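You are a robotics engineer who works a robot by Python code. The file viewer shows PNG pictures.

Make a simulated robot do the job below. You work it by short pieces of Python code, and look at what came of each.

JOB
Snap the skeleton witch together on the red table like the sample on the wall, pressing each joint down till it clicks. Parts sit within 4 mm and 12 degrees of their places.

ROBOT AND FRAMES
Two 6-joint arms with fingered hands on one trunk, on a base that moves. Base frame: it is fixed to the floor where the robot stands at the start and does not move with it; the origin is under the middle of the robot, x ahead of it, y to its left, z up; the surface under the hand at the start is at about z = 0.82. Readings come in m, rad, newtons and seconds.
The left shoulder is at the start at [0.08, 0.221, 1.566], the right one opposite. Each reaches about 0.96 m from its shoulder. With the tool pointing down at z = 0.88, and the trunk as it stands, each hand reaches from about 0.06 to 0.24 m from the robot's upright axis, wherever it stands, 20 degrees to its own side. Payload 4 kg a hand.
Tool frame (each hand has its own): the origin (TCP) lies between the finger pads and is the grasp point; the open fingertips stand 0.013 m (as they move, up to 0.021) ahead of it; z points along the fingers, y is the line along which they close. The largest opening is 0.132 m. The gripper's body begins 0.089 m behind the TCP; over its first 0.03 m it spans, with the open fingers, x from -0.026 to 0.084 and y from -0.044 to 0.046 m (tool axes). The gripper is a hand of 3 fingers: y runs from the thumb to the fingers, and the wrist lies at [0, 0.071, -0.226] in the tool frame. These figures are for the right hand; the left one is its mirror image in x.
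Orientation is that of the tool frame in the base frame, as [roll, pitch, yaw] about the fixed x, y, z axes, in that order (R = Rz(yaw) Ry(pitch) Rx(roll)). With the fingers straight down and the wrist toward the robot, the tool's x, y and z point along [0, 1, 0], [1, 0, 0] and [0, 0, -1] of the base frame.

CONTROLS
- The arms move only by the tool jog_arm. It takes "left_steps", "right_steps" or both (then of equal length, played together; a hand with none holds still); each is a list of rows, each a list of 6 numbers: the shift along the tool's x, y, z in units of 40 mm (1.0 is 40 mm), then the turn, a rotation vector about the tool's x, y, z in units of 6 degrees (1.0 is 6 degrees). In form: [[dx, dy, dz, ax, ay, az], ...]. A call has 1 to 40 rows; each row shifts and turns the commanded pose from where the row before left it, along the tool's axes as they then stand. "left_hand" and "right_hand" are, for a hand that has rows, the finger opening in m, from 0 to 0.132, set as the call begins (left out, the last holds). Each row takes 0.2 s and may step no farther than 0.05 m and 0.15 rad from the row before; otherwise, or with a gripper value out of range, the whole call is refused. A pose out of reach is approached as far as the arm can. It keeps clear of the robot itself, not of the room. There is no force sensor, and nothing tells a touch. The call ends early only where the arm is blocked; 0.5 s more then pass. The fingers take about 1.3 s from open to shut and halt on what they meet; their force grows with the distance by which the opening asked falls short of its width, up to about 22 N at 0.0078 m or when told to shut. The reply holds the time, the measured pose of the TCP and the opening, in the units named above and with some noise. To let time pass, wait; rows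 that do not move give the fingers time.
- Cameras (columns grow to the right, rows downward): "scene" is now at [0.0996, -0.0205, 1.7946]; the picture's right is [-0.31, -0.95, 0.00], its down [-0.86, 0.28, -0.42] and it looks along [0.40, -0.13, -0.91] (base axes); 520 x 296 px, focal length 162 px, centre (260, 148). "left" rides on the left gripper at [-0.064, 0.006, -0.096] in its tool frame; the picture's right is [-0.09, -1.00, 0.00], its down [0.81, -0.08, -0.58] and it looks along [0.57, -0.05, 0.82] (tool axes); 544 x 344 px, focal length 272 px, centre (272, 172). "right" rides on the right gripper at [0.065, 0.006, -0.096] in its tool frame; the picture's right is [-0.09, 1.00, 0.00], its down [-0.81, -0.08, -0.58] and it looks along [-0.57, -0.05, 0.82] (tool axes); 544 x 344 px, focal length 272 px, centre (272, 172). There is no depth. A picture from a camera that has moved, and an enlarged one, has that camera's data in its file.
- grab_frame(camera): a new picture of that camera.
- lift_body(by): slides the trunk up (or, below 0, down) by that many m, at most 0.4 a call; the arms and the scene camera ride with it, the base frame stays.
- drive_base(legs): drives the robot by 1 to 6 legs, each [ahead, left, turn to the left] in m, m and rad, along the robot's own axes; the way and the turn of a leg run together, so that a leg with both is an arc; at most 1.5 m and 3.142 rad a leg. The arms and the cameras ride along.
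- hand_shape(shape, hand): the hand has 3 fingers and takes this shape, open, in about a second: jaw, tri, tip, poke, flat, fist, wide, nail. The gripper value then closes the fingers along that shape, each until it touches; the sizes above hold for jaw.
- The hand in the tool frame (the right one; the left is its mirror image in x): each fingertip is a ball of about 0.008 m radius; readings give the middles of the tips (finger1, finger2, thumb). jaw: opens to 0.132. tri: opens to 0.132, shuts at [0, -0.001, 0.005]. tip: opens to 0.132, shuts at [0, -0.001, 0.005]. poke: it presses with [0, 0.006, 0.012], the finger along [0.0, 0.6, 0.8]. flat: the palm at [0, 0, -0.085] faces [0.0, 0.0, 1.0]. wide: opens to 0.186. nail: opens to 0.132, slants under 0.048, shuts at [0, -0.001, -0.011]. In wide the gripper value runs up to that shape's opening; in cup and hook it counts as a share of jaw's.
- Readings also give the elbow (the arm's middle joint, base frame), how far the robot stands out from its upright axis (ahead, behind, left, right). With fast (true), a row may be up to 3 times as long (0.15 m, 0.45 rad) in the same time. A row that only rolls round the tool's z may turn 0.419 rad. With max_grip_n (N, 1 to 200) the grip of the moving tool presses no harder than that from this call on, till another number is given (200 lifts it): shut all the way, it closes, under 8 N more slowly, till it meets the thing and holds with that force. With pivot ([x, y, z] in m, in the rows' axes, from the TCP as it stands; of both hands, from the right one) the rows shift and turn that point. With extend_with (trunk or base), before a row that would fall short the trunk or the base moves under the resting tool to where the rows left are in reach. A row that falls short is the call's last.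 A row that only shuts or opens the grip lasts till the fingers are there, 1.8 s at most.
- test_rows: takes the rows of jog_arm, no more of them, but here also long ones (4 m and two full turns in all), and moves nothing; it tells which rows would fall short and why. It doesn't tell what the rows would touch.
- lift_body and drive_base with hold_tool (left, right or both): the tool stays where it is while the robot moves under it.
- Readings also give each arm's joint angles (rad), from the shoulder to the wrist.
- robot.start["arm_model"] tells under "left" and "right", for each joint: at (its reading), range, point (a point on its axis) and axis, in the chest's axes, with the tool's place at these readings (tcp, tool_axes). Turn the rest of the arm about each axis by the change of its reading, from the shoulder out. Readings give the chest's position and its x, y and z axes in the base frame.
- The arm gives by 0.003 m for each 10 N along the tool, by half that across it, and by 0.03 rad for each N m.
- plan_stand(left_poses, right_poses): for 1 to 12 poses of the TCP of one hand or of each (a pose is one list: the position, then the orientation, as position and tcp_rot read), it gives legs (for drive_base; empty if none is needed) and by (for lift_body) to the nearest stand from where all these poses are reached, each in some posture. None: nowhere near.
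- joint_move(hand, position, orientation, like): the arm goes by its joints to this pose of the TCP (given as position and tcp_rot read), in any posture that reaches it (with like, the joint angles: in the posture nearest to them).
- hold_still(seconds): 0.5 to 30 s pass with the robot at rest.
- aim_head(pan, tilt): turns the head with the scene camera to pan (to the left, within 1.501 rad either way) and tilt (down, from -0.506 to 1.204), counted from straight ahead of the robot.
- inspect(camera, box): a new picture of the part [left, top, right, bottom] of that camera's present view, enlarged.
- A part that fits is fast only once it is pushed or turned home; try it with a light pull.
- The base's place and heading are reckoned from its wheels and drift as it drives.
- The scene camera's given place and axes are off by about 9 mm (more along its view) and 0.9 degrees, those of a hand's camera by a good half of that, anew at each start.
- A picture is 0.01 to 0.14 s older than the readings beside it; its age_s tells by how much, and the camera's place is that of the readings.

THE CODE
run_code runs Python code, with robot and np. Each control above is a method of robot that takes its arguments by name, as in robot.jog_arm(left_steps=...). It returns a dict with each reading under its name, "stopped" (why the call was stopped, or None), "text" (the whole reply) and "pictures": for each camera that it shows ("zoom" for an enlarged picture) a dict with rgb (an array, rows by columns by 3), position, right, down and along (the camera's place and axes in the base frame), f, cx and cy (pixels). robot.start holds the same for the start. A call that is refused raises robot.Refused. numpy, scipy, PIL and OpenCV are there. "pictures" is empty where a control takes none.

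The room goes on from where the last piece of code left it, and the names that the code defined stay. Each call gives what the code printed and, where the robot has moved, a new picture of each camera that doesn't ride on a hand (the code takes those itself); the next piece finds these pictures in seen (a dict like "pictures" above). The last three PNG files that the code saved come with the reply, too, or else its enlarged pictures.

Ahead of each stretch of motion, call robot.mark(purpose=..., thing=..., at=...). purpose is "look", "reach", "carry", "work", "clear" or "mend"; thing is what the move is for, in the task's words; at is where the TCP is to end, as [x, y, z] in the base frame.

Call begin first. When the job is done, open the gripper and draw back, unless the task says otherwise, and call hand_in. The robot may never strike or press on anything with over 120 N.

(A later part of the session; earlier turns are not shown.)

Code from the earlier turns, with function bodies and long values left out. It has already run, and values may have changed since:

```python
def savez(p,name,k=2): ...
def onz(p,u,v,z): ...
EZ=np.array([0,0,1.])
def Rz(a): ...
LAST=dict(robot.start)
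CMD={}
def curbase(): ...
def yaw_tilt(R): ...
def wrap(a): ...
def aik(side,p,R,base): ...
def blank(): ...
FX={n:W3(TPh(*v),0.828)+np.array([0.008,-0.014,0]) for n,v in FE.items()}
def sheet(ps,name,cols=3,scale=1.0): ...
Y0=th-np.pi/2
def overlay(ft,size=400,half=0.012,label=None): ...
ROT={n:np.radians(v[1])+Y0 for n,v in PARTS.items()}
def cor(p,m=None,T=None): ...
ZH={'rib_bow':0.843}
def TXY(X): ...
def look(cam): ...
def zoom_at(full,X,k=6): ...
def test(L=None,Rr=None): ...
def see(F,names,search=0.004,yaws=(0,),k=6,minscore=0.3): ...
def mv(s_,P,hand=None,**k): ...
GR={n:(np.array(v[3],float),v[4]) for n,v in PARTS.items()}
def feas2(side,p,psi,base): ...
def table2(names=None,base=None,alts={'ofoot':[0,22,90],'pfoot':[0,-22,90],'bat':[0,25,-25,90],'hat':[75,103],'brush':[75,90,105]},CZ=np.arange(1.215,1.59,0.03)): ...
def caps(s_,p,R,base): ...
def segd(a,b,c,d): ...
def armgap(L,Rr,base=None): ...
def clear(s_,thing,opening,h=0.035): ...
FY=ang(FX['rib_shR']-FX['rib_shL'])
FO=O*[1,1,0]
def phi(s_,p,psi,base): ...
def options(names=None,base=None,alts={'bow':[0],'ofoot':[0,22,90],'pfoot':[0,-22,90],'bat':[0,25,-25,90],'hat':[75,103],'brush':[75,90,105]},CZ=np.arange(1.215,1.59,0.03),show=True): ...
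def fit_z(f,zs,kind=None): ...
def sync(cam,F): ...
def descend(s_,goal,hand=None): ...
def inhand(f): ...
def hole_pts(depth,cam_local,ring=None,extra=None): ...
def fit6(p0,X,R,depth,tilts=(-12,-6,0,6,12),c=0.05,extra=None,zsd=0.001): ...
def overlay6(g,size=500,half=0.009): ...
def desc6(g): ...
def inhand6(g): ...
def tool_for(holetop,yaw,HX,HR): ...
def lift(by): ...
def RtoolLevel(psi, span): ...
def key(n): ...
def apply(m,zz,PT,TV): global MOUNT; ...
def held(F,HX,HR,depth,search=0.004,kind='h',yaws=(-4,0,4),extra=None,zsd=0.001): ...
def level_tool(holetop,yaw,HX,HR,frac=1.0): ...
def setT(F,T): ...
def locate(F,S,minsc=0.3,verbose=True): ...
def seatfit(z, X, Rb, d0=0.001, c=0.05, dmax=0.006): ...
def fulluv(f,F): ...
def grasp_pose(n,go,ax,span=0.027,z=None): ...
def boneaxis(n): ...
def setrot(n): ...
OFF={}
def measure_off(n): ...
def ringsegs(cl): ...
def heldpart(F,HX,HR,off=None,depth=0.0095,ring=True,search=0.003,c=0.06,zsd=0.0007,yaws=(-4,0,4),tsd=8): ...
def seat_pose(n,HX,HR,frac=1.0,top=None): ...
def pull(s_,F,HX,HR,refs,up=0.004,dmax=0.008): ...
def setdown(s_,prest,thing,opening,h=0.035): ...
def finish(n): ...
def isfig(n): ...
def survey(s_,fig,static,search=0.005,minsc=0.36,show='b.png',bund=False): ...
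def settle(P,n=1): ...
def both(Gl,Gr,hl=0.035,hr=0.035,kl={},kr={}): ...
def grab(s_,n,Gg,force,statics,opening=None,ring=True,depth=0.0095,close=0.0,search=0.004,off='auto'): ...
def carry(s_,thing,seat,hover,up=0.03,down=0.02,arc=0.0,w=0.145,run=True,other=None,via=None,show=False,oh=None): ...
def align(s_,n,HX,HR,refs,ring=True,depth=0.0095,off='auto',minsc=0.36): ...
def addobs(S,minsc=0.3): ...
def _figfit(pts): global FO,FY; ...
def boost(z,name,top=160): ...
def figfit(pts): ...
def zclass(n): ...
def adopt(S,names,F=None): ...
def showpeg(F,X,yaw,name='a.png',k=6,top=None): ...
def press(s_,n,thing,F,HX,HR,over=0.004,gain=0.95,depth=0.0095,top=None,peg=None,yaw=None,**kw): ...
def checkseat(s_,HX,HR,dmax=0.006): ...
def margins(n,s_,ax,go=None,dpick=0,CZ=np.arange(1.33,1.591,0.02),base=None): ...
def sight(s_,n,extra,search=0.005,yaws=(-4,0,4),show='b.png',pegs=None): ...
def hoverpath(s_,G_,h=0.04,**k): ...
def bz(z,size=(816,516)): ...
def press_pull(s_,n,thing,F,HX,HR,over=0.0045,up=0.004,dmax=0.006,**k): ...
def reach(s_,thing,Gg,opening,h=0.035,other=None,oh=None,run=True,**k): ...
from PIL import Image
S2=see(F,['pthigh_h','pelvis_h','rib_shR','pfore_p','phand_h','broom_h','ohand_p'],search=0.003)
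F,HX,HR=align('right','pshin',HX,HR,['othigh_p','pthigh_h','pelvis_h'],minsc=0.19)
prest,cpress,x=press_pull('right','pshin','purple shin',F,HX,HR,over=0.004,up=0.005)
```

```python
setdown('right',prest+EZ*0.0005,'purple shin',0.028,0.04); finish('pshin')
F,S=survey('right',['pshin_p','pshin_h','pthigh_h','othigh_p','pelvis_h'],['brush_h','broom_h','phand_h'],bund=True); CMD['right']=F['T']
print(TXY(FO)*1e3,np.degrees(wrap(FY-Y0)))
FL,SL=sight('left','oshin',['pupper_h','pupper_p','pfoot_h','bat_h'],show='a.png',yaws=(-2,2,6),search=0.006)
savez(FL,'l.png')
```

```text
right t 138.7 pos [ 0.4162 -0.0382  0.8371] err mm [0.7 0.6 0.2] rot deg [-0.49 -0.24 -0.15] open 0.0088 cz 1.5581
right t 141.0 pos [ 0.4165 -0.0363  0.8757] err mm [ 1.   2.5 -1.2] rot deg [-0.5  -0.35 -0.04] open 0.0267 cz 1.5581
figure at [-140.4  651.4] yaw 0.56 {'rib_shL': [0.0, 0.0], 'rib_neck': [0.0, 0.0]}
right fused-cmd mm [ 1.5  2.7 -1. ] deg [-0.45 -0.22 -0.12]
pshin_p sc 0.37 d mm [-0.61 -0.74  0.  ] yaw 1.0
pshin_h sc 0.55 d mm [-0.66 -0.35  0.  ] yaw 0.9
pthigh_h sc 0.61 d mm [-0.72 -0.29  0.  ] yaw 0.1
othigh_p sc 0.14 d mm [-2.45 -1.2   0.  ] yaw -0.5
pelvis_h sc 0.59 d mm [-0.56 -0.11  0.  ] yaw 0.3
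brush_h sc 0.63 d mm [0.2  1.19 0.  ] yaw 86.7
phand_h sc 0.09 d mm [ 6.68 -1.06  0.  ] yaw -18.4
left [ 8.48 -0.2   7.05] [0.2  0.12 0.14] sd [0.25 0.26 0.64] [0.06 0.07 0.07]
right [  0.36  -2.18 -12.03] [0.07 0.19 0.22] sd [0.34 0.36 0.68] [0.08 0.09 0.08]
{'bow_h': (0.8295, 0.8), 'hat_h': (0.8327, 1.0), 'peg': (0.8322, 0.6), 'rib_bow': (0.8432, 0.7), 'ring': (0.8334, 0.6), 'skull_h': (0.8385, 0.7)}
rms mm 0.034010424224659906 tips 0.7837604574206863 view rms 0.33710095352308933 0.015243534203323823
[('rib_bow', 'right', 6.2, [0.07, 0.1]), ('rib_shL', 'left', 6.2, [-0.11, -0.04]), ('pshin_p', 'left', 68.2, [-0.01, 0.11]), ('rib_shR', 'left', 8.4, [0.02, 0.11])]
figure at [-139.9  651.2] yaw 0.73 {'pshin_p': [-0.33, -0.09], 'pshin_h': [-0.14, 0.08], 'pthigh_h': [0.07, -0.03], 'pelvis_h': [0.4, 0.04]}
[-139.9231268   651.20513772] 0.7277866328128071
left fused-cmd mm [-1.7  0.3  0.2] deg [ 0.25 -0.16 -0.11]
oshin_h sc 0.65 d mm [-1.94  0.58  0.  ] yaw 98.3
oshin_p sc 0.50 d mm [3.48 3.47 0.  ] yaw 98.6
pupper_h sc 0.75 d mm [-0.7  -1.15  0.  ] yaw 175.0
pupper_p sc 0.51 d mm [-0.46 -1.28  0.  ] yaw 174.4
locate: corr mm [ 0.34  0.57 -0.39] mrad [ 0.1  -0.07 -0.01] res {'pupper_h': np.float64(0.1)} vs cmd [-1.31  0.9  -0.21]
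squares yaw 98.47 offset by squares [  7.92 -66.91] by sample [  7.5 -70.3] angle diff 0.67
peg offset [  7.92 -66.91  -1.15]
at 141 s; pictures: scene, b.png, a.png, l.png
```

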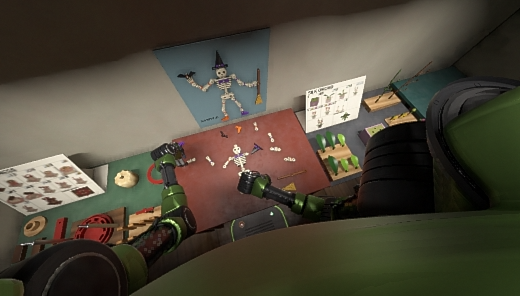

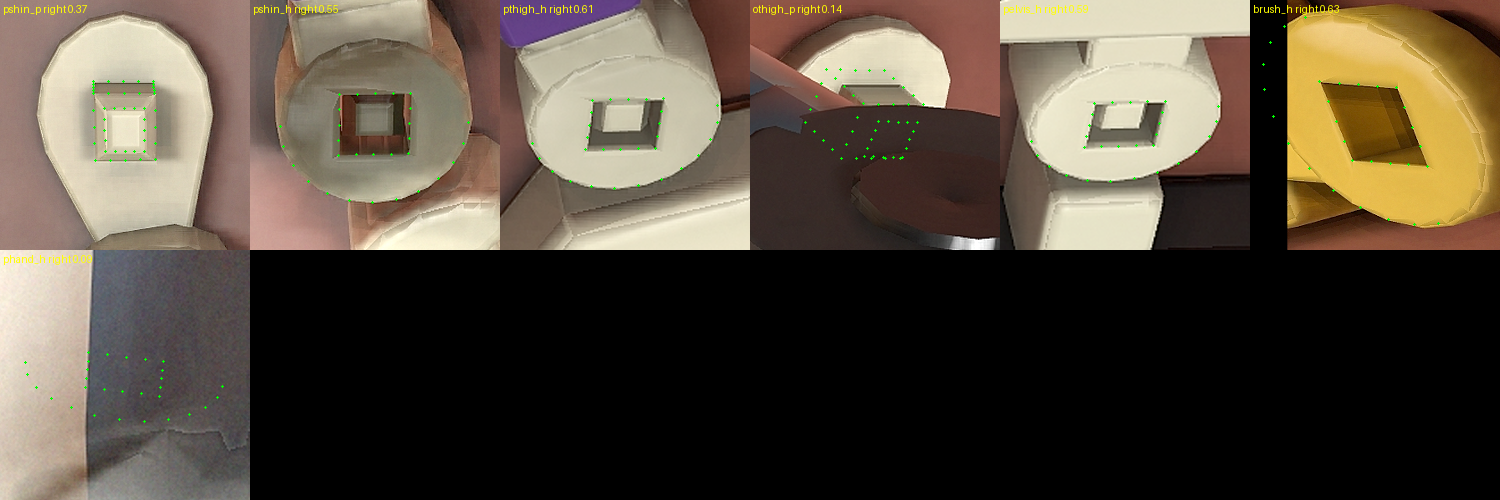

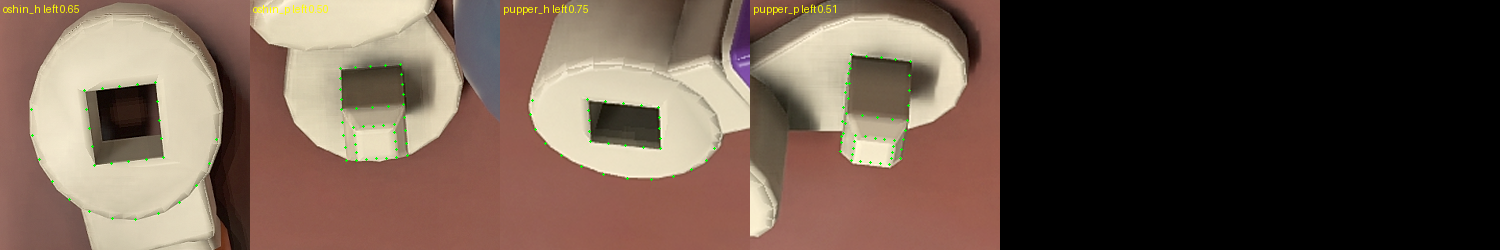

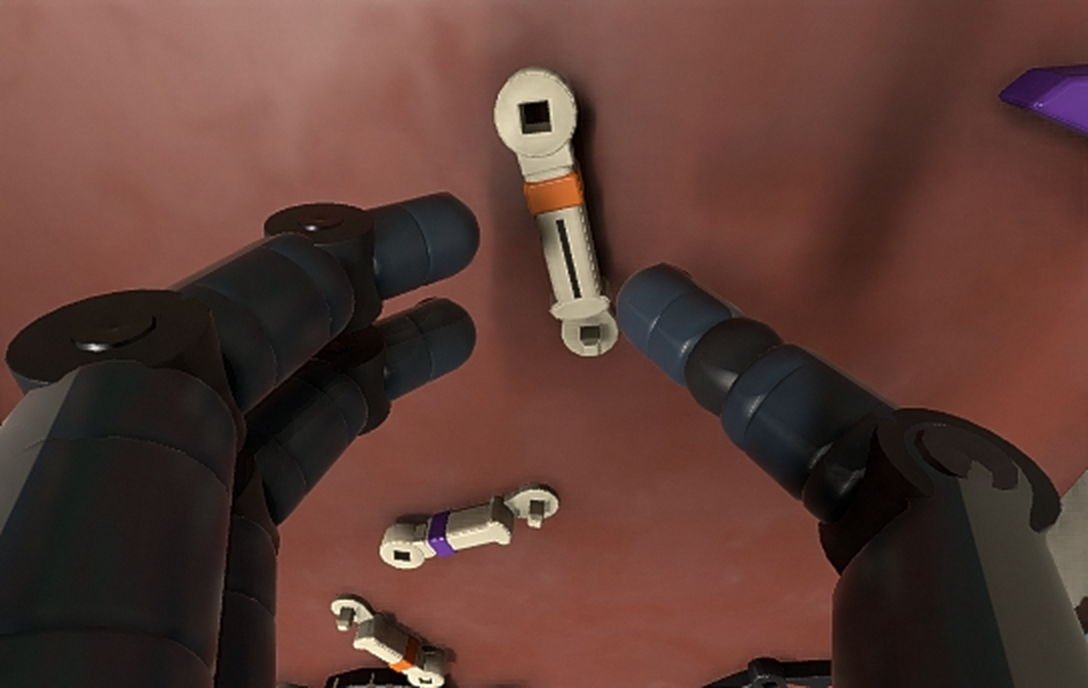

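```python
u2,a2=boneaxis('oshin'); print(a2)
for dp in (-18,-14,-10,-6,-2):
    Go=grasp_pose('oshin',u2*27,a2+dp); q,m=aik('left',*Go,curbase()); print(dp,np.round(q,2),round(m,2))
print(LAST.get('left_joints'), [k for k in LAST if 'joint' in k])
am=robot.start['arm_model']['left']; print(am if isinstance(am,list) else am.keys())
blank()
```

```text
-83.25121311436756
-18 [ 0.19  0.23  0.    1.03  0.23 -0.63  2.77] 0.23
-14 [ 0.18  0.23  0.    1.03  0.16 -0.62  2.9 ] 0.11
-10 [ 0.17  0.23  0.    1.04  0.07 -0.61  3.03] -0.02
-6 [ 0.16  0.23  0.    1.04 -0.01 -0.61 -3.13] -0.12
-2 [ 0.15  0.23  0.    1.03 -0.09 -0.61 -2.99] 0.01
None ['left_joint angles', 'right_joint angles', "left joints allow a turn about the tool's z of", "right joints allow a turn about the tool's z of"]
dict_keys(['at', 'range', 'point', 'axis', 'slides', 'tcp', 'tool_axes'])
at 141 s; pictures: _.png
```

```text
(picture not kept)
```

```python
Go=grasp_pose('oshin',u2*27,a2-14,z=0.8352)
robot.mark(purpose='reach',thing='orange shin',at=[float(x) for x in Go[0]])
print(np.round((Go[0]-CMD['left'][0])*1e3,1))
descend('left',Go,hand=0.028)
r=mv('left',[CMD['left']],hand=0.0,max_grip_n=14); print(r['left_fingertips'])
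F=look('left'); S=see(F,['pupper_h','pupper_p','pfoot_h'],search=0.003); locate(F,S,0.38)
p,R=F['T']; print('TCP z %.4f'%p[2]); savez(F,'l.png')
```

```text
[  1.8  -0.1 -39.8]
left t 142.5 pos [0.8056 0.2451 0.8356] err mm [0.7 0.1 0.4] rot deg [-0.09  0.11 -0.16] open 0.0269 cz 1.5581
left t 143.7 pos [0.8055 0.2458 0.8335] err mm [ 0.6  0.8 -1.7] rot deg [-0.12  0.24 -0.16] open 0.011 cz 1.558
[[-0.0124, 0.0117, 0.0051], [0.0125, 0.0115, 0.0043], [0.0004, -0.0136, 0.0029]]
left fused-cmd mm [ 0.5  0.2 -0.4] deg [-0.11  0.29 -0.17]
pupper_h sc 0.69 d mm [0.67 0.44 0.  ] yaw 174.9
pupper_p sc 0.49 d mm [0.58 0.29 0.  ] yaw 174.6
locate: corr mm [-0.52 -0.14  0.1 ] mrad [-0.03  0.09  0.03] res {'pupper_h': np.float64(0.3), 'pupper_p': np.float64(0.2)} vs cmd [-0.04  0.04 -0.33]
TCP z 0.8349
at 144 s; pictures: scene, l.png
```

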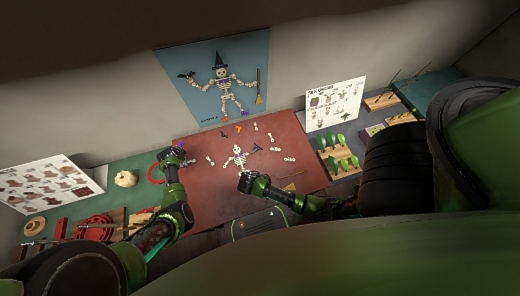

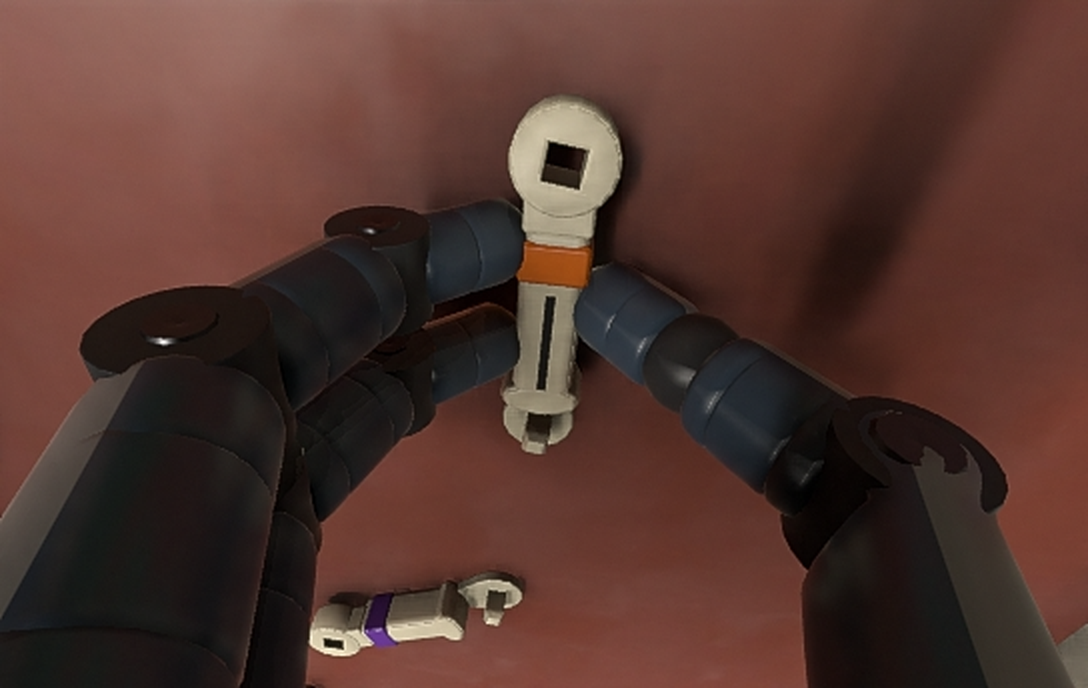

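```python
Rp=Rz(ROT['oshin']-np.radians(13.5)); Xh=p-Rp@np.r_[u2*0.027,0]; Xh[2]=ZH['ring']
g=heldpart(F,R.T@(Xh-p),R.T@Rp,OFF['oshin'],search=0.004); sheet(g['views'],'a.png',6)
HX,HR=inhand6(g); print(np.round(HX*1e3,1))
seat=seat_pose('oshin',HX,HR,0.8); print(np.round(aik('left',*seat,curbase())[0],2),aik('left',*seat,curbase())[1])
print(np.round(np.arange(1.33,1.591,0.02),2))
print(GR)
margins('hat','left',75); margins('hat','right',283); margins('hat','right',103); margins('hat','left',255)
margins('pupper','right',120); margins('pupper','left',120);margins('pupper','left',300)
margins('pfore','right',-28); margins('phand','right',-3); margins('broom','right',270); margins('brush','right',270)
margins('ofore','right',309); margins('ohand','right',286); margins('bat','left',90); margins('ofoot','left',270); margins('pfoot','left',180); margins('pfoot','left',158)
```

```text
sc 1.51 top(tool) [-28.18  -0.04   0.58] bottom(tool) [-28.24  -0.73  10.05] lean toward tool x,y deg [0.3 4.1] world z 0.8342 yaw 84.6
[-28.2  -0.    0.6]
[-0.65 -0.34  0.    1.64  0.58 -0.9   2.07] 0.8071975753002694
[1.33 1.35 1.37 1.39 1.41 1.43 1.45 1.47 1.49 1.51 1.53 1.55 1.57 1.59]
{'rib': (array([  0., -30.]), 90), 'pelvis': (array([  0., -20.]), 90), 'bow': (array([0., 0.]), 0), 'skull': (array([0., 3.]), 90), 'hat': (array([ 0., 18.]), 88), 'oupper': (array([-21.70805546, -16.05491602]), np.float64(-143.51398792975036)), 'ofore': (array([-16.92567478,  21.03619579]), np.float64(128.8200757508169)), 'ohand': (array([-4.35131208, 15.39695045]), np.float64(105.78075330951539)), 'bat': (array([0., 5.]), 0), 'pupper': (array([ 13.49250624, -23.38701082]), np.float64(-60.01836063115067)), 'pfore': (array([ 23.89813415, -12.56499837]), np.float64(-27.73419050498541)), 'phand': (array([15.97788527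, -0.84094133]), np.float64(-3.0127875041833403)), 'broom': (array([  0., -30.]), 90), 'brush': (array([  0., -28.]), 90), 'othigh': (array([ -6.10837707, -26.29995684]), np.float64(-103.07558109908989)), 'pthigh': (array([ 10.96573858, -24.67291181]), np.float64(-66.03751102542182)), 'oshin': (array([  2.9816512 , -26.83486084]), np.float64(-83.6598082540901)), 'pshin': (array([  3.95681385, -26.70849348]), np.float64(-81.57303097851933)), 'ofoot': (array([-10., -20.]), 0), 'pfoot': (array([ 10., -20.]), 0)}
hat left 75 phi 55 -> -80 wall 0.113
    -0.08 -0.03  0.02  0.08  0.14  0.11  0.00 -0.12 -0.23 -0.35 -0.47 -0.60 -0.72 -0.85
     0.12  0.17  0.21  0.26  0.31  0.26  0.15  0.04 -0.08 -0.20 -0.32 -0.44 -0.57 -0.70
hat right 283 phi -146 -> 82 wall 0.173
     0.49  0.51  0.54  0.56  0.59  0.62  0.65  0.68  0.71  0.75  0.79  0.84  0.74  0.58
     0.13  0.17  0.21  0.26  0.31  0.34  0.23  0.12  0.00 -0.12 -0.25 -0.37 -0.50 -0.63
hat right 103 phi 33 -> -97 wall 0.131
    -0.42 -0.38 -0.33 -0.28 -0.22 -0.17 -0.11 -0.05  0.02  0.09  0.18  0.09 -0.06 -0.20
     0.27  0.31  0.35  0.40  0.44  0.49  0.39  0.27  0.16  0.04 -0.10 -0.23 -0.36 -0.49
hat left 255 phi -124 -> 99 wall 0.194
     0.52  0.57  0.61  0.66  0.71  0.75  0.66  0.54  0.41  0.28  0.15  0.02 -0.13 -0.27
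     0.30  0.34  0.38  0.43  0.47  0.46  0.35  0.23  0.12 -0.00 -0.14 -0.26 -0.39 -0.53
pupper right 120 phi 75 -> -77 wall 0.179
     0.15  0.20  0.26  0.17  0.07 -0.04 -0.14 -0.25 -0.36 -0.48 -0.59 -0.72 -0.84 -0.97
    -0.09 -0.05 -0.01  0.03  0.08  0.12  0.17  0.21  0.26  0.31  0.37  0.42  0.44  0.29
pupper left 120 phi 122 -> -22 wall 0.143
     0.40  0.44  0.49  0.53  0.58  0.62  0.67  0.72  0.77  0.82  0.85  0.70  0.55  0.39
    -0.42 -0.36 -0.31 -0.25 -0.19 -0.13 -0.05  0.03  0.08 -0.05 -0.18 -0.30 -0.43 -0.57
pupper left 300 phi -57 -> 157 wall 0.136
    -0.23 -0.19 -0.14 -0.10 -0.05 -0.00  0.05  0.10  0.16  0.23  0.30  0.18  0.04 -0.11
     0.30  0.31  0.33  0.35  0.37  0.39  0.41  0.44  0.47  0.50  0.53  0.58  0.51  0.36
pfore right -28 phi -86 -> 137 wall 0.096
     0.09  0.13  0.17  0.21  0.25  0.30  0.35  0.40  0.45  0.41  0.28  0.14  0.00 -0.15
     0.47  0.52  0.56  0.61  0.66  0.72  0.77  0.83  0.88  0.91  0.95  0.99  1.04  1.02
phand right -3 phi 164 -> 168 wall 0.229
     0.17  0.18  0.20  0.21  0.23  0.24  0.26  0.28  0.30  0.32  0.34  0.37  0.41  0.45
     0.09  0.10  0.11  0.12  0.13  0.14  0.16  0.17  0.19  0.20  0.22  0.24  0.27  0.30
broom right 270 phi -161 -> 86 wall 0.419
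     0.13  0.18  0.24  0.29  0.35  0.41  0.44  0.47  0.50  0.53  0.56  0.60  0.64  0.69
    -0.08 -0.03  0.01  0.05  0.10  0.14  0.18  0.23  0.27  0.32  0.37  0.41  0.46  0.51
brush right 270 phi -179 -> 84 wall 0.486
    -0.12 -0.12 -0.12 -0.12 -0.12 -0.12 -0.12 -0.12 -0.12 -0.11 -0.11 -0.11 -0.11 -0.10
    -0.13 -0.08 -0.03  0.01  0.06  0.10  0.15  0.19  0.24  0.28  0.33  0.37  0.42  0.47
ofore right 309 phi 80 -> 91 wall 0.007
     0.23  0.27  0.19  0.10  0.00 -0.11 -0.21 -0.32 -0.43 -0.54 -0.66 -0.78 -0.91 -0.99
     0.15  0.19  0.24  0.28  0.32  0.37  0.42  0.47  0.41  0.29  0.16  0.03 -0.12 -0.26
ohand right 286 phi 169 -> 69 wall 0.330
     0.08  0.09  0.10  0.12  0.13  0.14  0.15  0.17  0.18  0.20  0.22  0.24  0.26  0.30
     0.03  0.07  0.12  0.17  0.23  0.17  0.07 -0.05 -0.16 -0.28 -0.40 -0.52 -0.65 -0.77
bat left 90 phi -133 -> -79 wall 0.025
     0.71  0.62  0.53  0.44  0.34  0.23  0.13  0.01 -0.11 -0.23 -0.35 -0.48 -0.61 -0.74
    -0.01  0.03  0.07  0.11  0.16  0.20  0.25  0.30  0.36  0.42  0.30  0.17  0.03 -0.12
ofoot left 270 phi 168 -> 146 wall 0.003
     0.13  0.14  0.16  0.18  0.12  0.02 -0.10 -0.21 -0.32 -0.44 -0.56 -0.68 -0.80 -0.93
     0.11  0.16  0.22  0.27  0.33  0.39  0.45  0.51  0.58  0.63  0.64  0.66  0.68  0.71
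pfoot left 180 phi -93 -> 67 wall -0.009
     0.31  0.23  0.14  0.05 -0.05 -0.15 -0.25 -0.36 -0.47 -0.58 -0.70 -0.82 -0.94 -0.99
    -0.26 -0.22 -0.17 -0.13 -0.09 -0.04  0.01  0.05  0.10  0.15  0.20  0.25  0.31  0.36
pfoot left 158 phi -115 -> 45 wall 0.011
     0.55  0.47  0.38  0.29  0.19  0.09 -0.03 -0.13 -0.25 -0.37 -0.49 -0.61 -0.74 -0.87
    -0.46 -0.42 -0.37 -0.32 -0.27 -0.22 -0.17 -0.12 -0.07 -0.01  0.04  0.10  0.16  0.22
at 144 s; pictures: a.png
```

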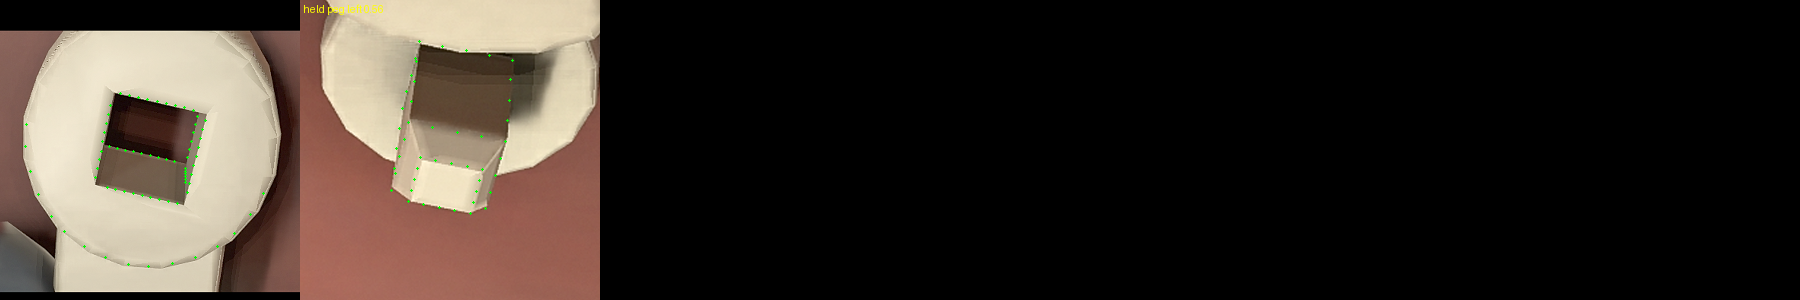

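```python
for ax in (90,97,103,110): margins('hat','right',ax)
for ax in (255,270,283): margins('hat','right',ax)
z=robot.inspect(camera='scene',box=[235,130,305,170])['pictures']['zoom']['rgb']; Image.fromarray(z).resize((z.shape[1]*2,z.shape[0]*2),Image.LANCZOS).save('a.png')
z=robot.inspect(camera='scene',box=[170,40,270,100])['pictures']['zoom']['rgb']; Image.fromarray(z).resize((z.shape[1]*2,z.shape[0]*2),Image.LANCZOS).save('b.png')
```

```text
hat right 90 phi 20 -> -110 wall 0.121
    -0.49 -0.44 -0.39 -0.33 -0.28 -0.22 -0.16 -0.09 -0.02  0.06  0.15  0.04 -0.11 -0.25
     0.39  0.43  0.47  0.52  0.56  0.61  0.52  0.40  0.28  0.16  0.03 -0.11 -0.24 -0.37
hat right 97 phi 27 -> -103 wall 0.126
    -0.46 -0.41 -0.36 -0.31 -0.25 -0.19 -0.13 -0.07 -0.00  0.08  0.16  0.06 -0.09 -0.23
     0.32  0.36  0.41  0.45  0.50  0.55  0.45  0.33  0.22  0.09 -0.04 -0.17 -0.30 -0.44
hat right 103 phi 33 -> -97 wall 0.131
    -0.42 -0.38 -0.33 -0.28 -0.22 -0.17 -0.11 -0.05  0.02  0.09  0.18  0.09 -0.06 -0.20
     0.27  0.31  0.35  0.40  0.44  0.49  0.39  0.27  0.16  0.04 -0.10 -0.23 -0.36 -0.49
hat right 110 phi 40 -> -90 wall 0.138
    -0.38 -0.33 -0.28 -0.23 -0.18 -0.13 -0.07 -0.01  0.05  0.12  0.20  0.12 -0.03 -0.17
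     0.20  0.24  0.29  0.33  0.38  0.42  0.31  0.20  0.09 -0.04 -0.17 -0.29 -0.42 -0.56
hat right 255 phi -174 -> 54 wall 0.194
    -0.03 -0.03 -0.02 -0.02 -0.01 -0.00  0.00  0.01  0.02  0.03  0.04  0.05  0.06  0.08
    -0.10 -0.05  0.01  0.07  0.14  0.08 -0.04 -0.14 -0.26 -0.37 -0.49 -0.61 -0.73 -0.86
hat right 270 phi -159 -> 69 wall 0.186
     0.26  0.27  0.29  0.31  0.33  0.35  0.37  0.39  0.42  0.44  0.48  0.51  0.56  0.62
     0.02  0.06  0.11  0.16  0.22  0.21  0.10 -0.01 -0.13 -0.24 -0.36 -0.49 -0.61 -0.74
hat right 283 phi -146 -> 82 wall 0.173
     0.49  0.51  0.54  0.56  0.59  0.62  0.65  0.68  0.71  0.75  0.79  0.84  0.74  0.58
     0.13  0.17  0.21  0.26  0.31  0.34  0.23  0.12  0.00 -0.12 -0.25 -0.37 -0.50 -0.63
at 144 s; pictures: a.png, b.png
```

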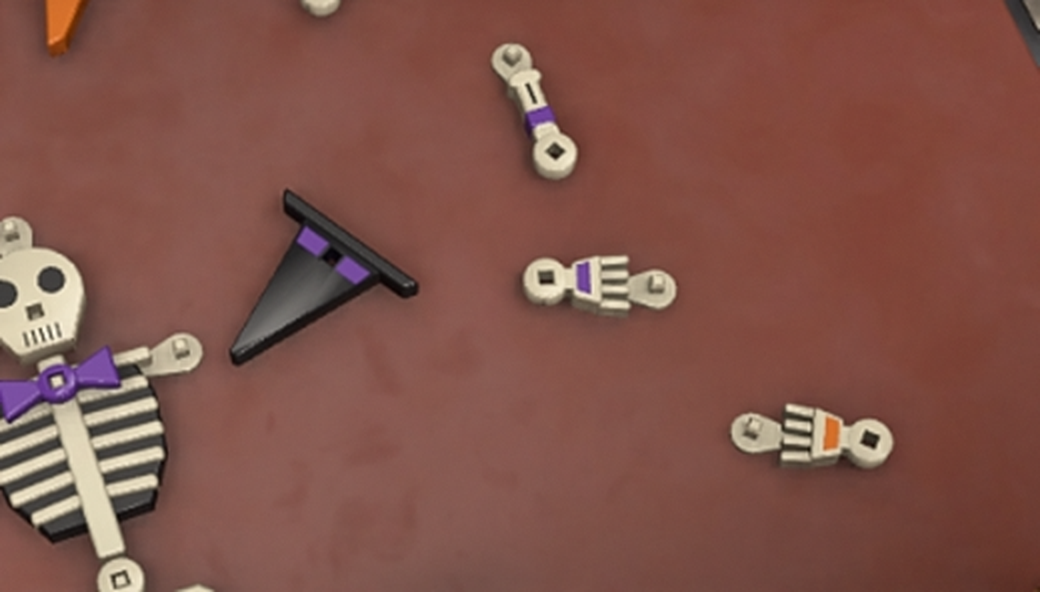

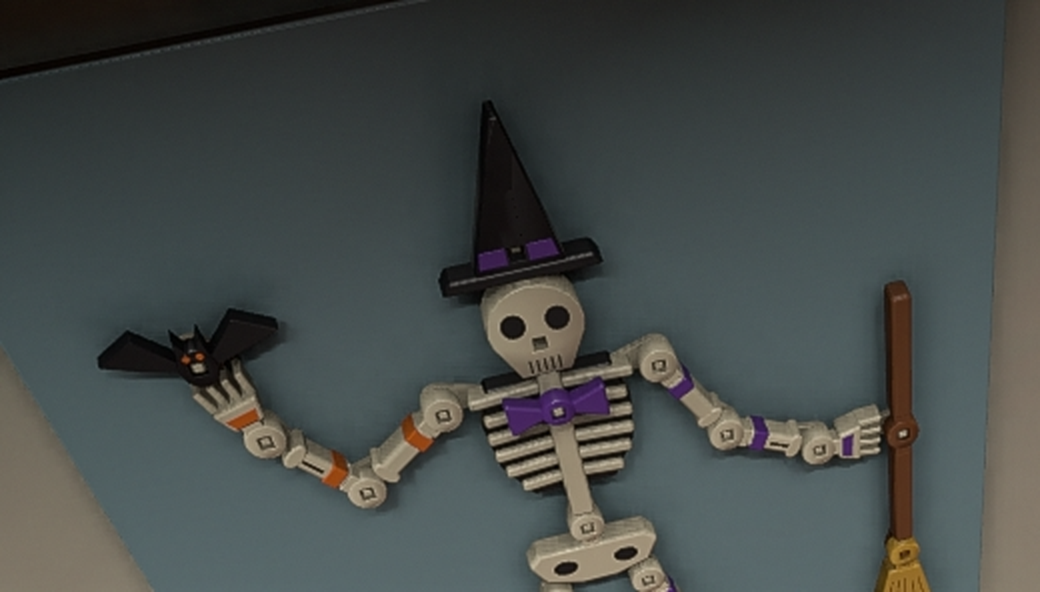

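```python
Gh=grasp_pose('hat',(0,19),95,span=0.045)
PR=hoverpath('right',Gh,0.085,up=0.02)
print(np.round([np.r_[TXY(p),p[2]]*1e3 for p,R in PR]).astype(int).tolist(), np.degrees(np.linalg.norm(yaw_tilt(PR[-1][1])[1])))
P=carry('left','orange shin',seat,(seat[0]+EZ*0.015,seat[1]),up=0.025,down=0.02,other=PR,run=False,show=True)
print(test(P,PR)); blank()
```

```text
right rows 11 min margin 0.04 max dq 0.14 zmin 0.885 wall 0.169 qend [-0.28  0.25  0.    1.29 -0.27 -1.97 -0.41]
[[-76, 413, 885], [-75, 417, 889], [-73, 426, 893], [-71, 439, 896], [-67, 458, 899], [-61, 487, 903], [-54, 526, 907], [-46, 569, 911], [-38, 611, 915], [-32, 643, 919], [-28, 660, 920], [-28, 660, 920]] 12.514755722172254
left rows 14 min margin 0.08 max dq 0.14 zmin 0.852 wall 0.138 qend [-0.65 -0.36  0.    1.71  0.56 -0.94  2.11]
rows 18 gap 0.123 max tilt 3
[[-451, 711, 839], [-451, 711, 847], [-446, 706, 859], [-434, 692, 864], [-413, 669, 867], [-389, 642, 869], [-364, 614, 870], [-339, 587, 871], [-315, 559, 871], [-290, 531, 871], [-265, 504, 870], [-241, 476, 870], [-216, 449, 868], [-195, 425, 866], [-183, 411, 862], [-178, 406, 852], [-178, 406, 849], [-178, 406, 849]]
True
at 144 s; pictures: scene, _.png
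```

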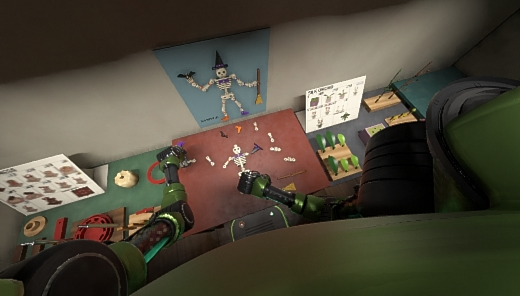

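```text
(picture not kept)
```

```python
r=carry('left','orange shin',seat,(seat[0]+EZ*0.015,seat[1]),up=0.025,down=0.02,other=PR,oh=0.055)
F,HX,HR=align('left','oshin',HX,HR,['othigh_p','pshin_p','pshin_h','othigh_h','pthigh_h'])
showpeg(F,FX['othigh_p'],FY,'b.png')
```

```text
left rows 14 min margin 0.08 max dq 0.14 zmin 0.852 wall 0.138 qend [-0.65 -0.36  0.    1.71  0.56 -0.94  2.11]
rows 18 gap 0.123 max tilt 3
left t 147.6 pos [0.4392 0.0618 0.85  ] err mm [ 0.6 -1.3  0.9] rot deg [ 0.11  0.11 -0.16] open 0.011 cz 1.5581
right t 147.6 pos [ 0.6436 -0.1495  0.9188] err mm [-0.4 -1.  -1.4] rot deg [0.49 0.14 0.23] open 0.0546 cz 1.5581
left fused-cmd mm [ 1.  -1.5  1.7] deg [ 0.08 -0.03 -0.14]
othigh_p sc 0.18 d mm [-2.77 -2.33  0.  ] yaw 0.4
pshin_p sc 0.08 d mm [-5.27  0.95  0.  ] yaw 8.3
pshin_h sc 0.48 d mm [-0.44 -0.32  0.  ] yaw 1.0
locate: corr mm [ 0.37  0.2  -0.13] mrad [ 0.03 -0.    0.02] res {'pshin_h': np.float64(0.0)} vs cmd [ 1.34 -1.29  1.53]
sc 1.25 top(tool) [-28.22  -0.36   0.16] bottom(tool) [-28.34  -1.02   9.64] lean toward tool x,y deg [0.7 4. ] world z 0.8503 yaw 0.6
peg-bottom [-1.38  1.81 -8.59] tilt [-0.4  0.7] yaw err -0.18
at 148 s; pictures: scene, l.png, a.png, b.png
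```

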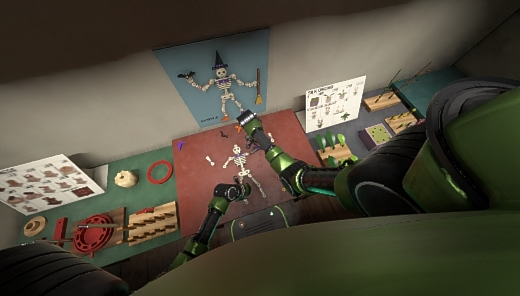

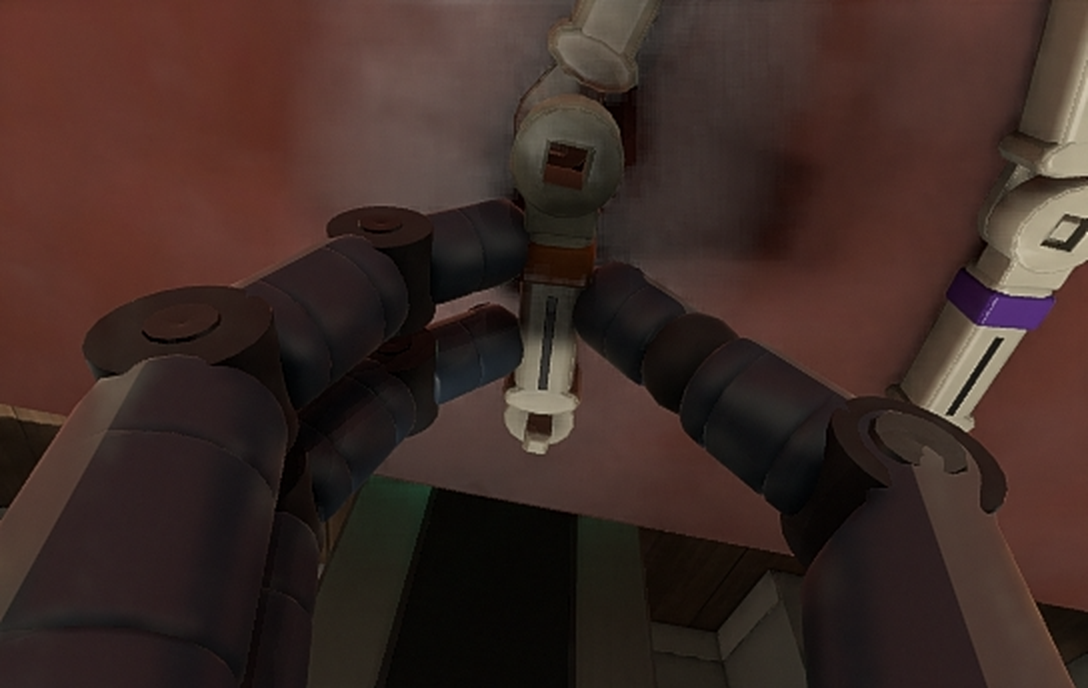

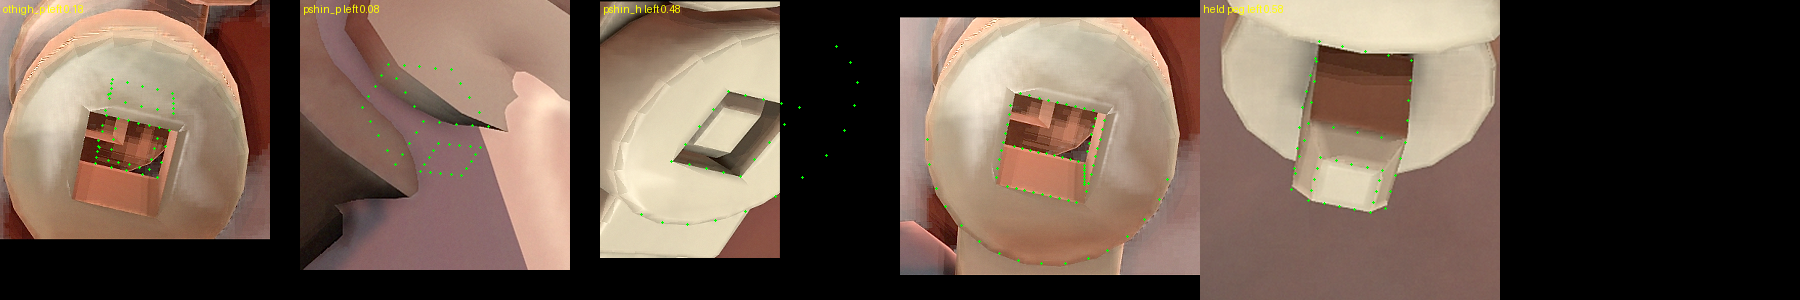

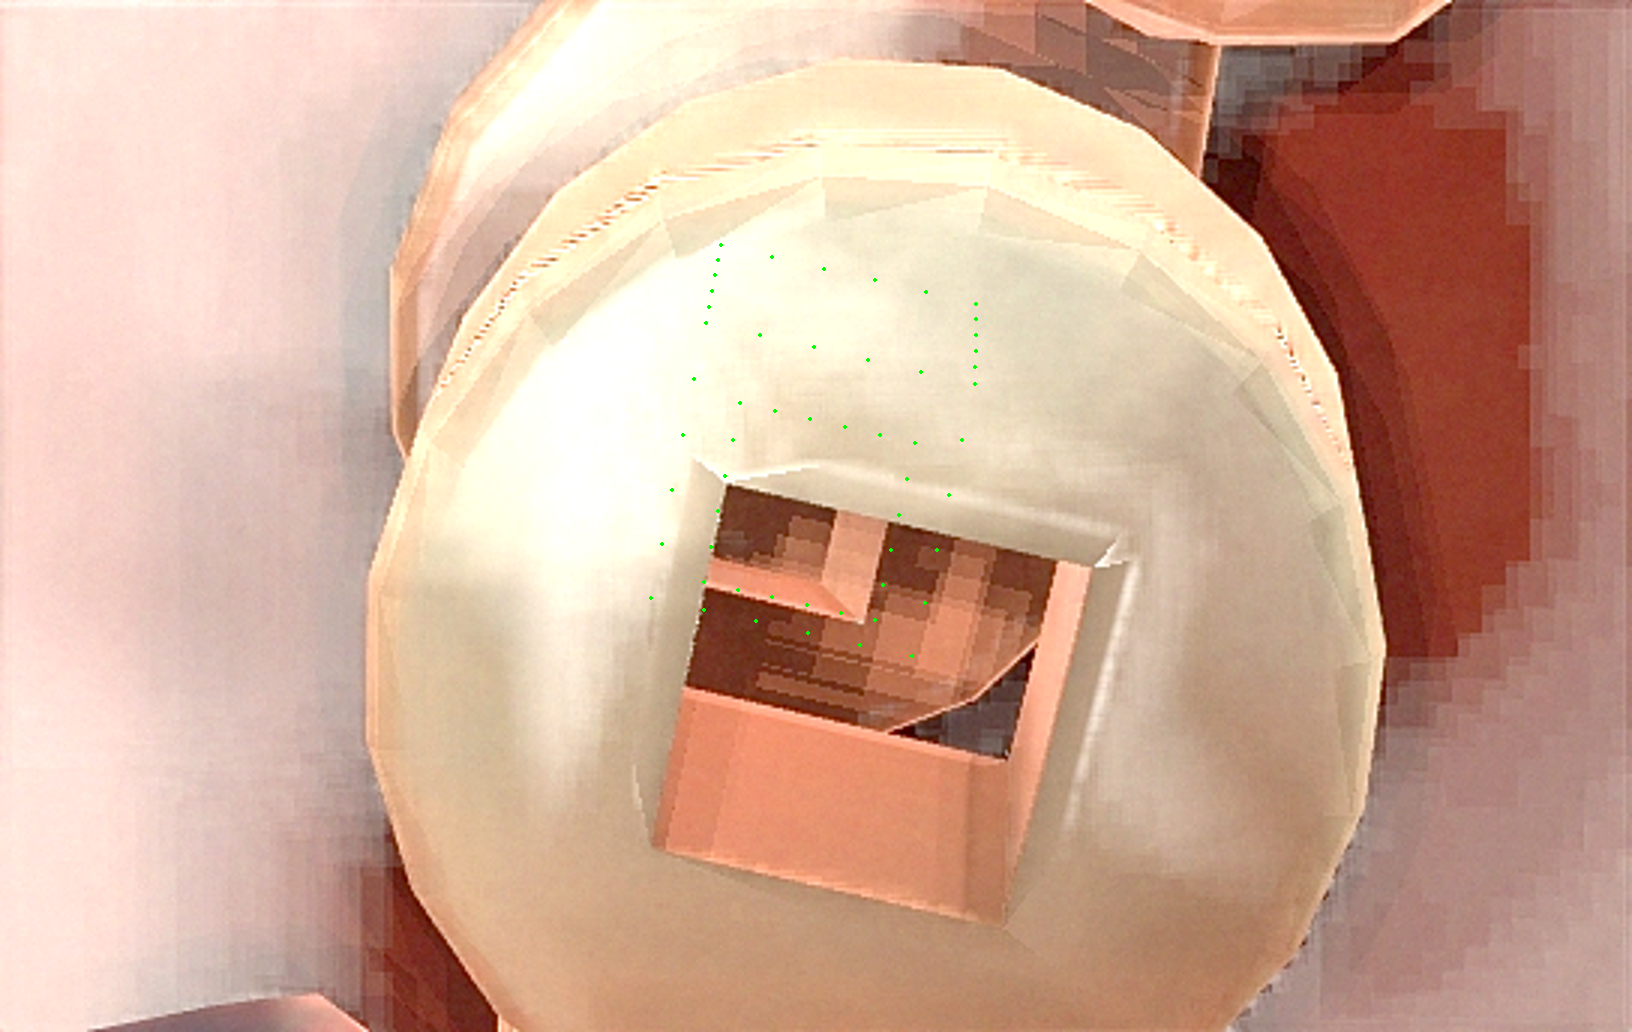

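```python
def pegfix(F,X,pred,obs,k=6,sc=3):
    z=zoom_at(F,X,k); q=cor(z,T=F['T']); a=onz(q,pred[0]/sc,pred[1]/sc,X[2]); b=onz(q,obs[0]/sc,obs[1]/sc,X[2]); print('peg shift mm',np.round((b-a)*1e3,2),z['rgb'].shape); return X+(b-a)
pg=pegfix(F,FX['othigh_p'],(893,638),(843,602))
showpeg(F,pg,FY,'b.png')
```

```text
peg shift mm [0.81 1.06 0.  ] (344, 544, 3)
at 148 s; pictures: b.png
```

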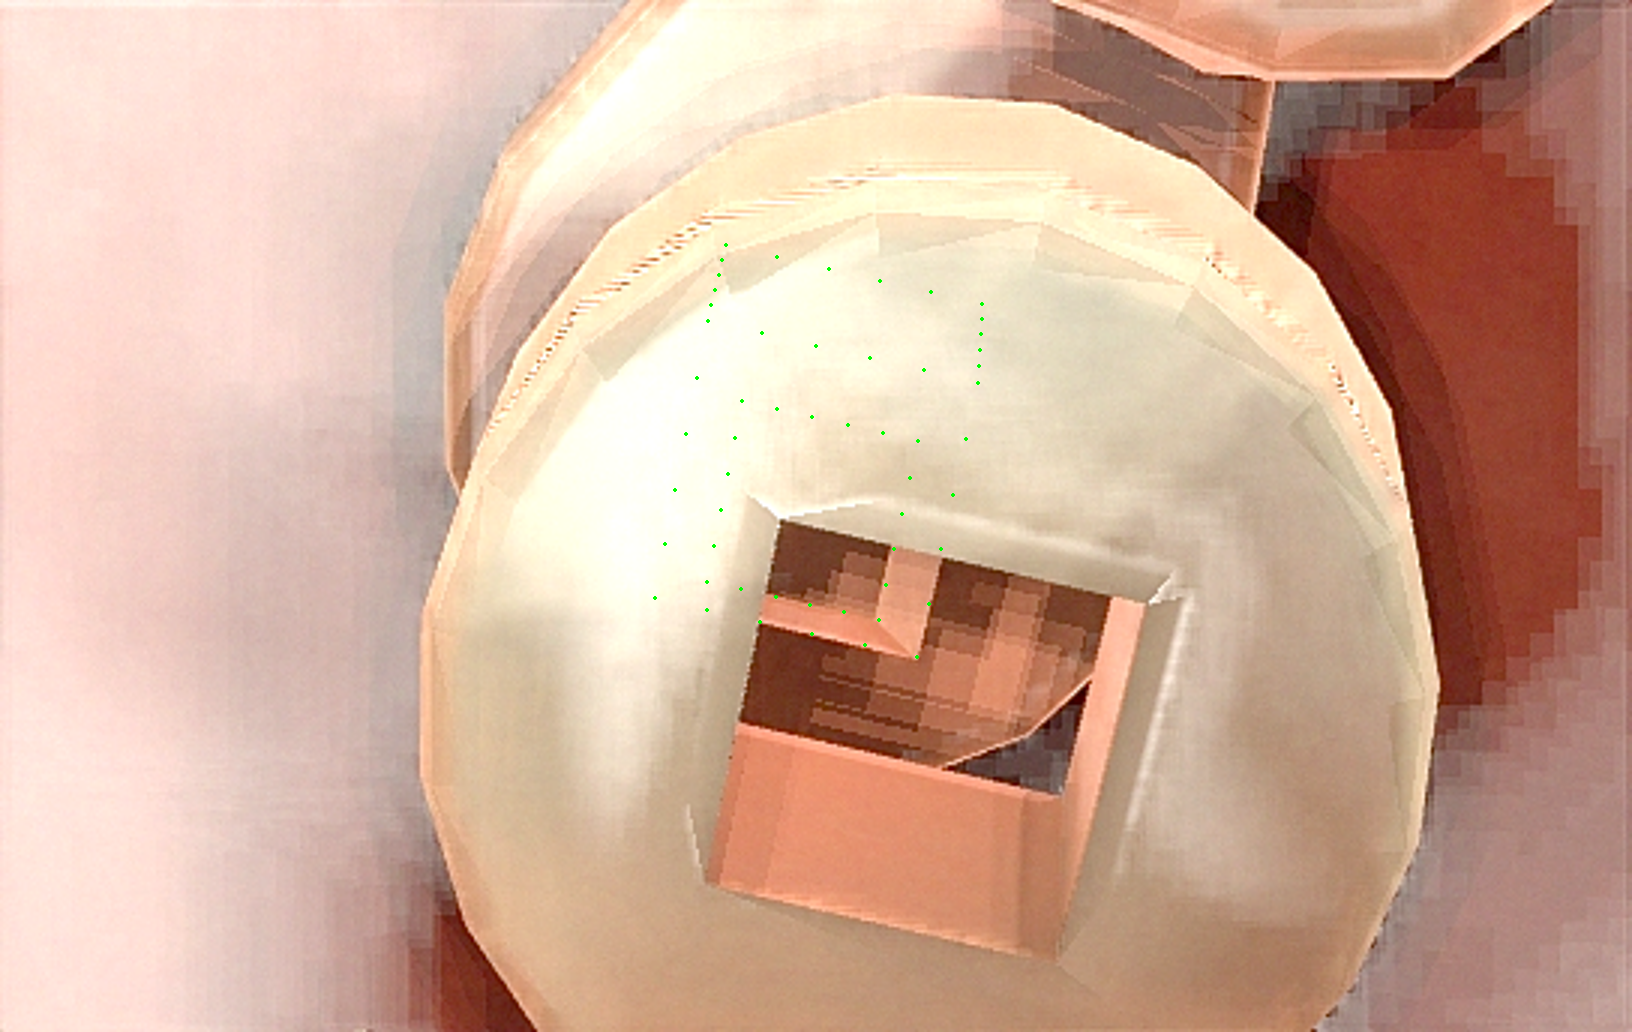

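```python
prest,cpress,x=press_pull('left','oshin','orange shin',F,HX,HR,over=0.004,up=0.005,peg=pg)
```

```text
to seat mm 16.94 gap 8.59 shift [-0.54  2.72 -0.  ] yaw 0.0
left t 149.1 pos [0.4377 0.0645 0.8344] err mm [-0.4 -1.3  6.2] rot deg [-0.2  -0.02  0.01] open 0.0124 cz 1.5588
left fused-cmd mm [-0.  -1.6  6.6] deg [-0.23 -0.07  0.05]
seat: peg top 0.95 mm under the rim, side 0.08 mm, sc 0.52, hole sc 0.63
left t 150.2 pos [0.4394 0.0652 0.8383] err mm [ 1.3 -0.6  1.1] rot deg [ 0.09 -0.06 -0.16] open 0.0112 cz 1.5562
left fused-cmd mm [ 1.2 -0.9  0.8] deg [ 0.06 -0.11 -0.19]
rose mm 3.2
seat: peg top 0.40 mm under the rim, side 0.54 mm, sc 0.47, hole sc 0.53
at 150 s; pictures: scene, a.png
```

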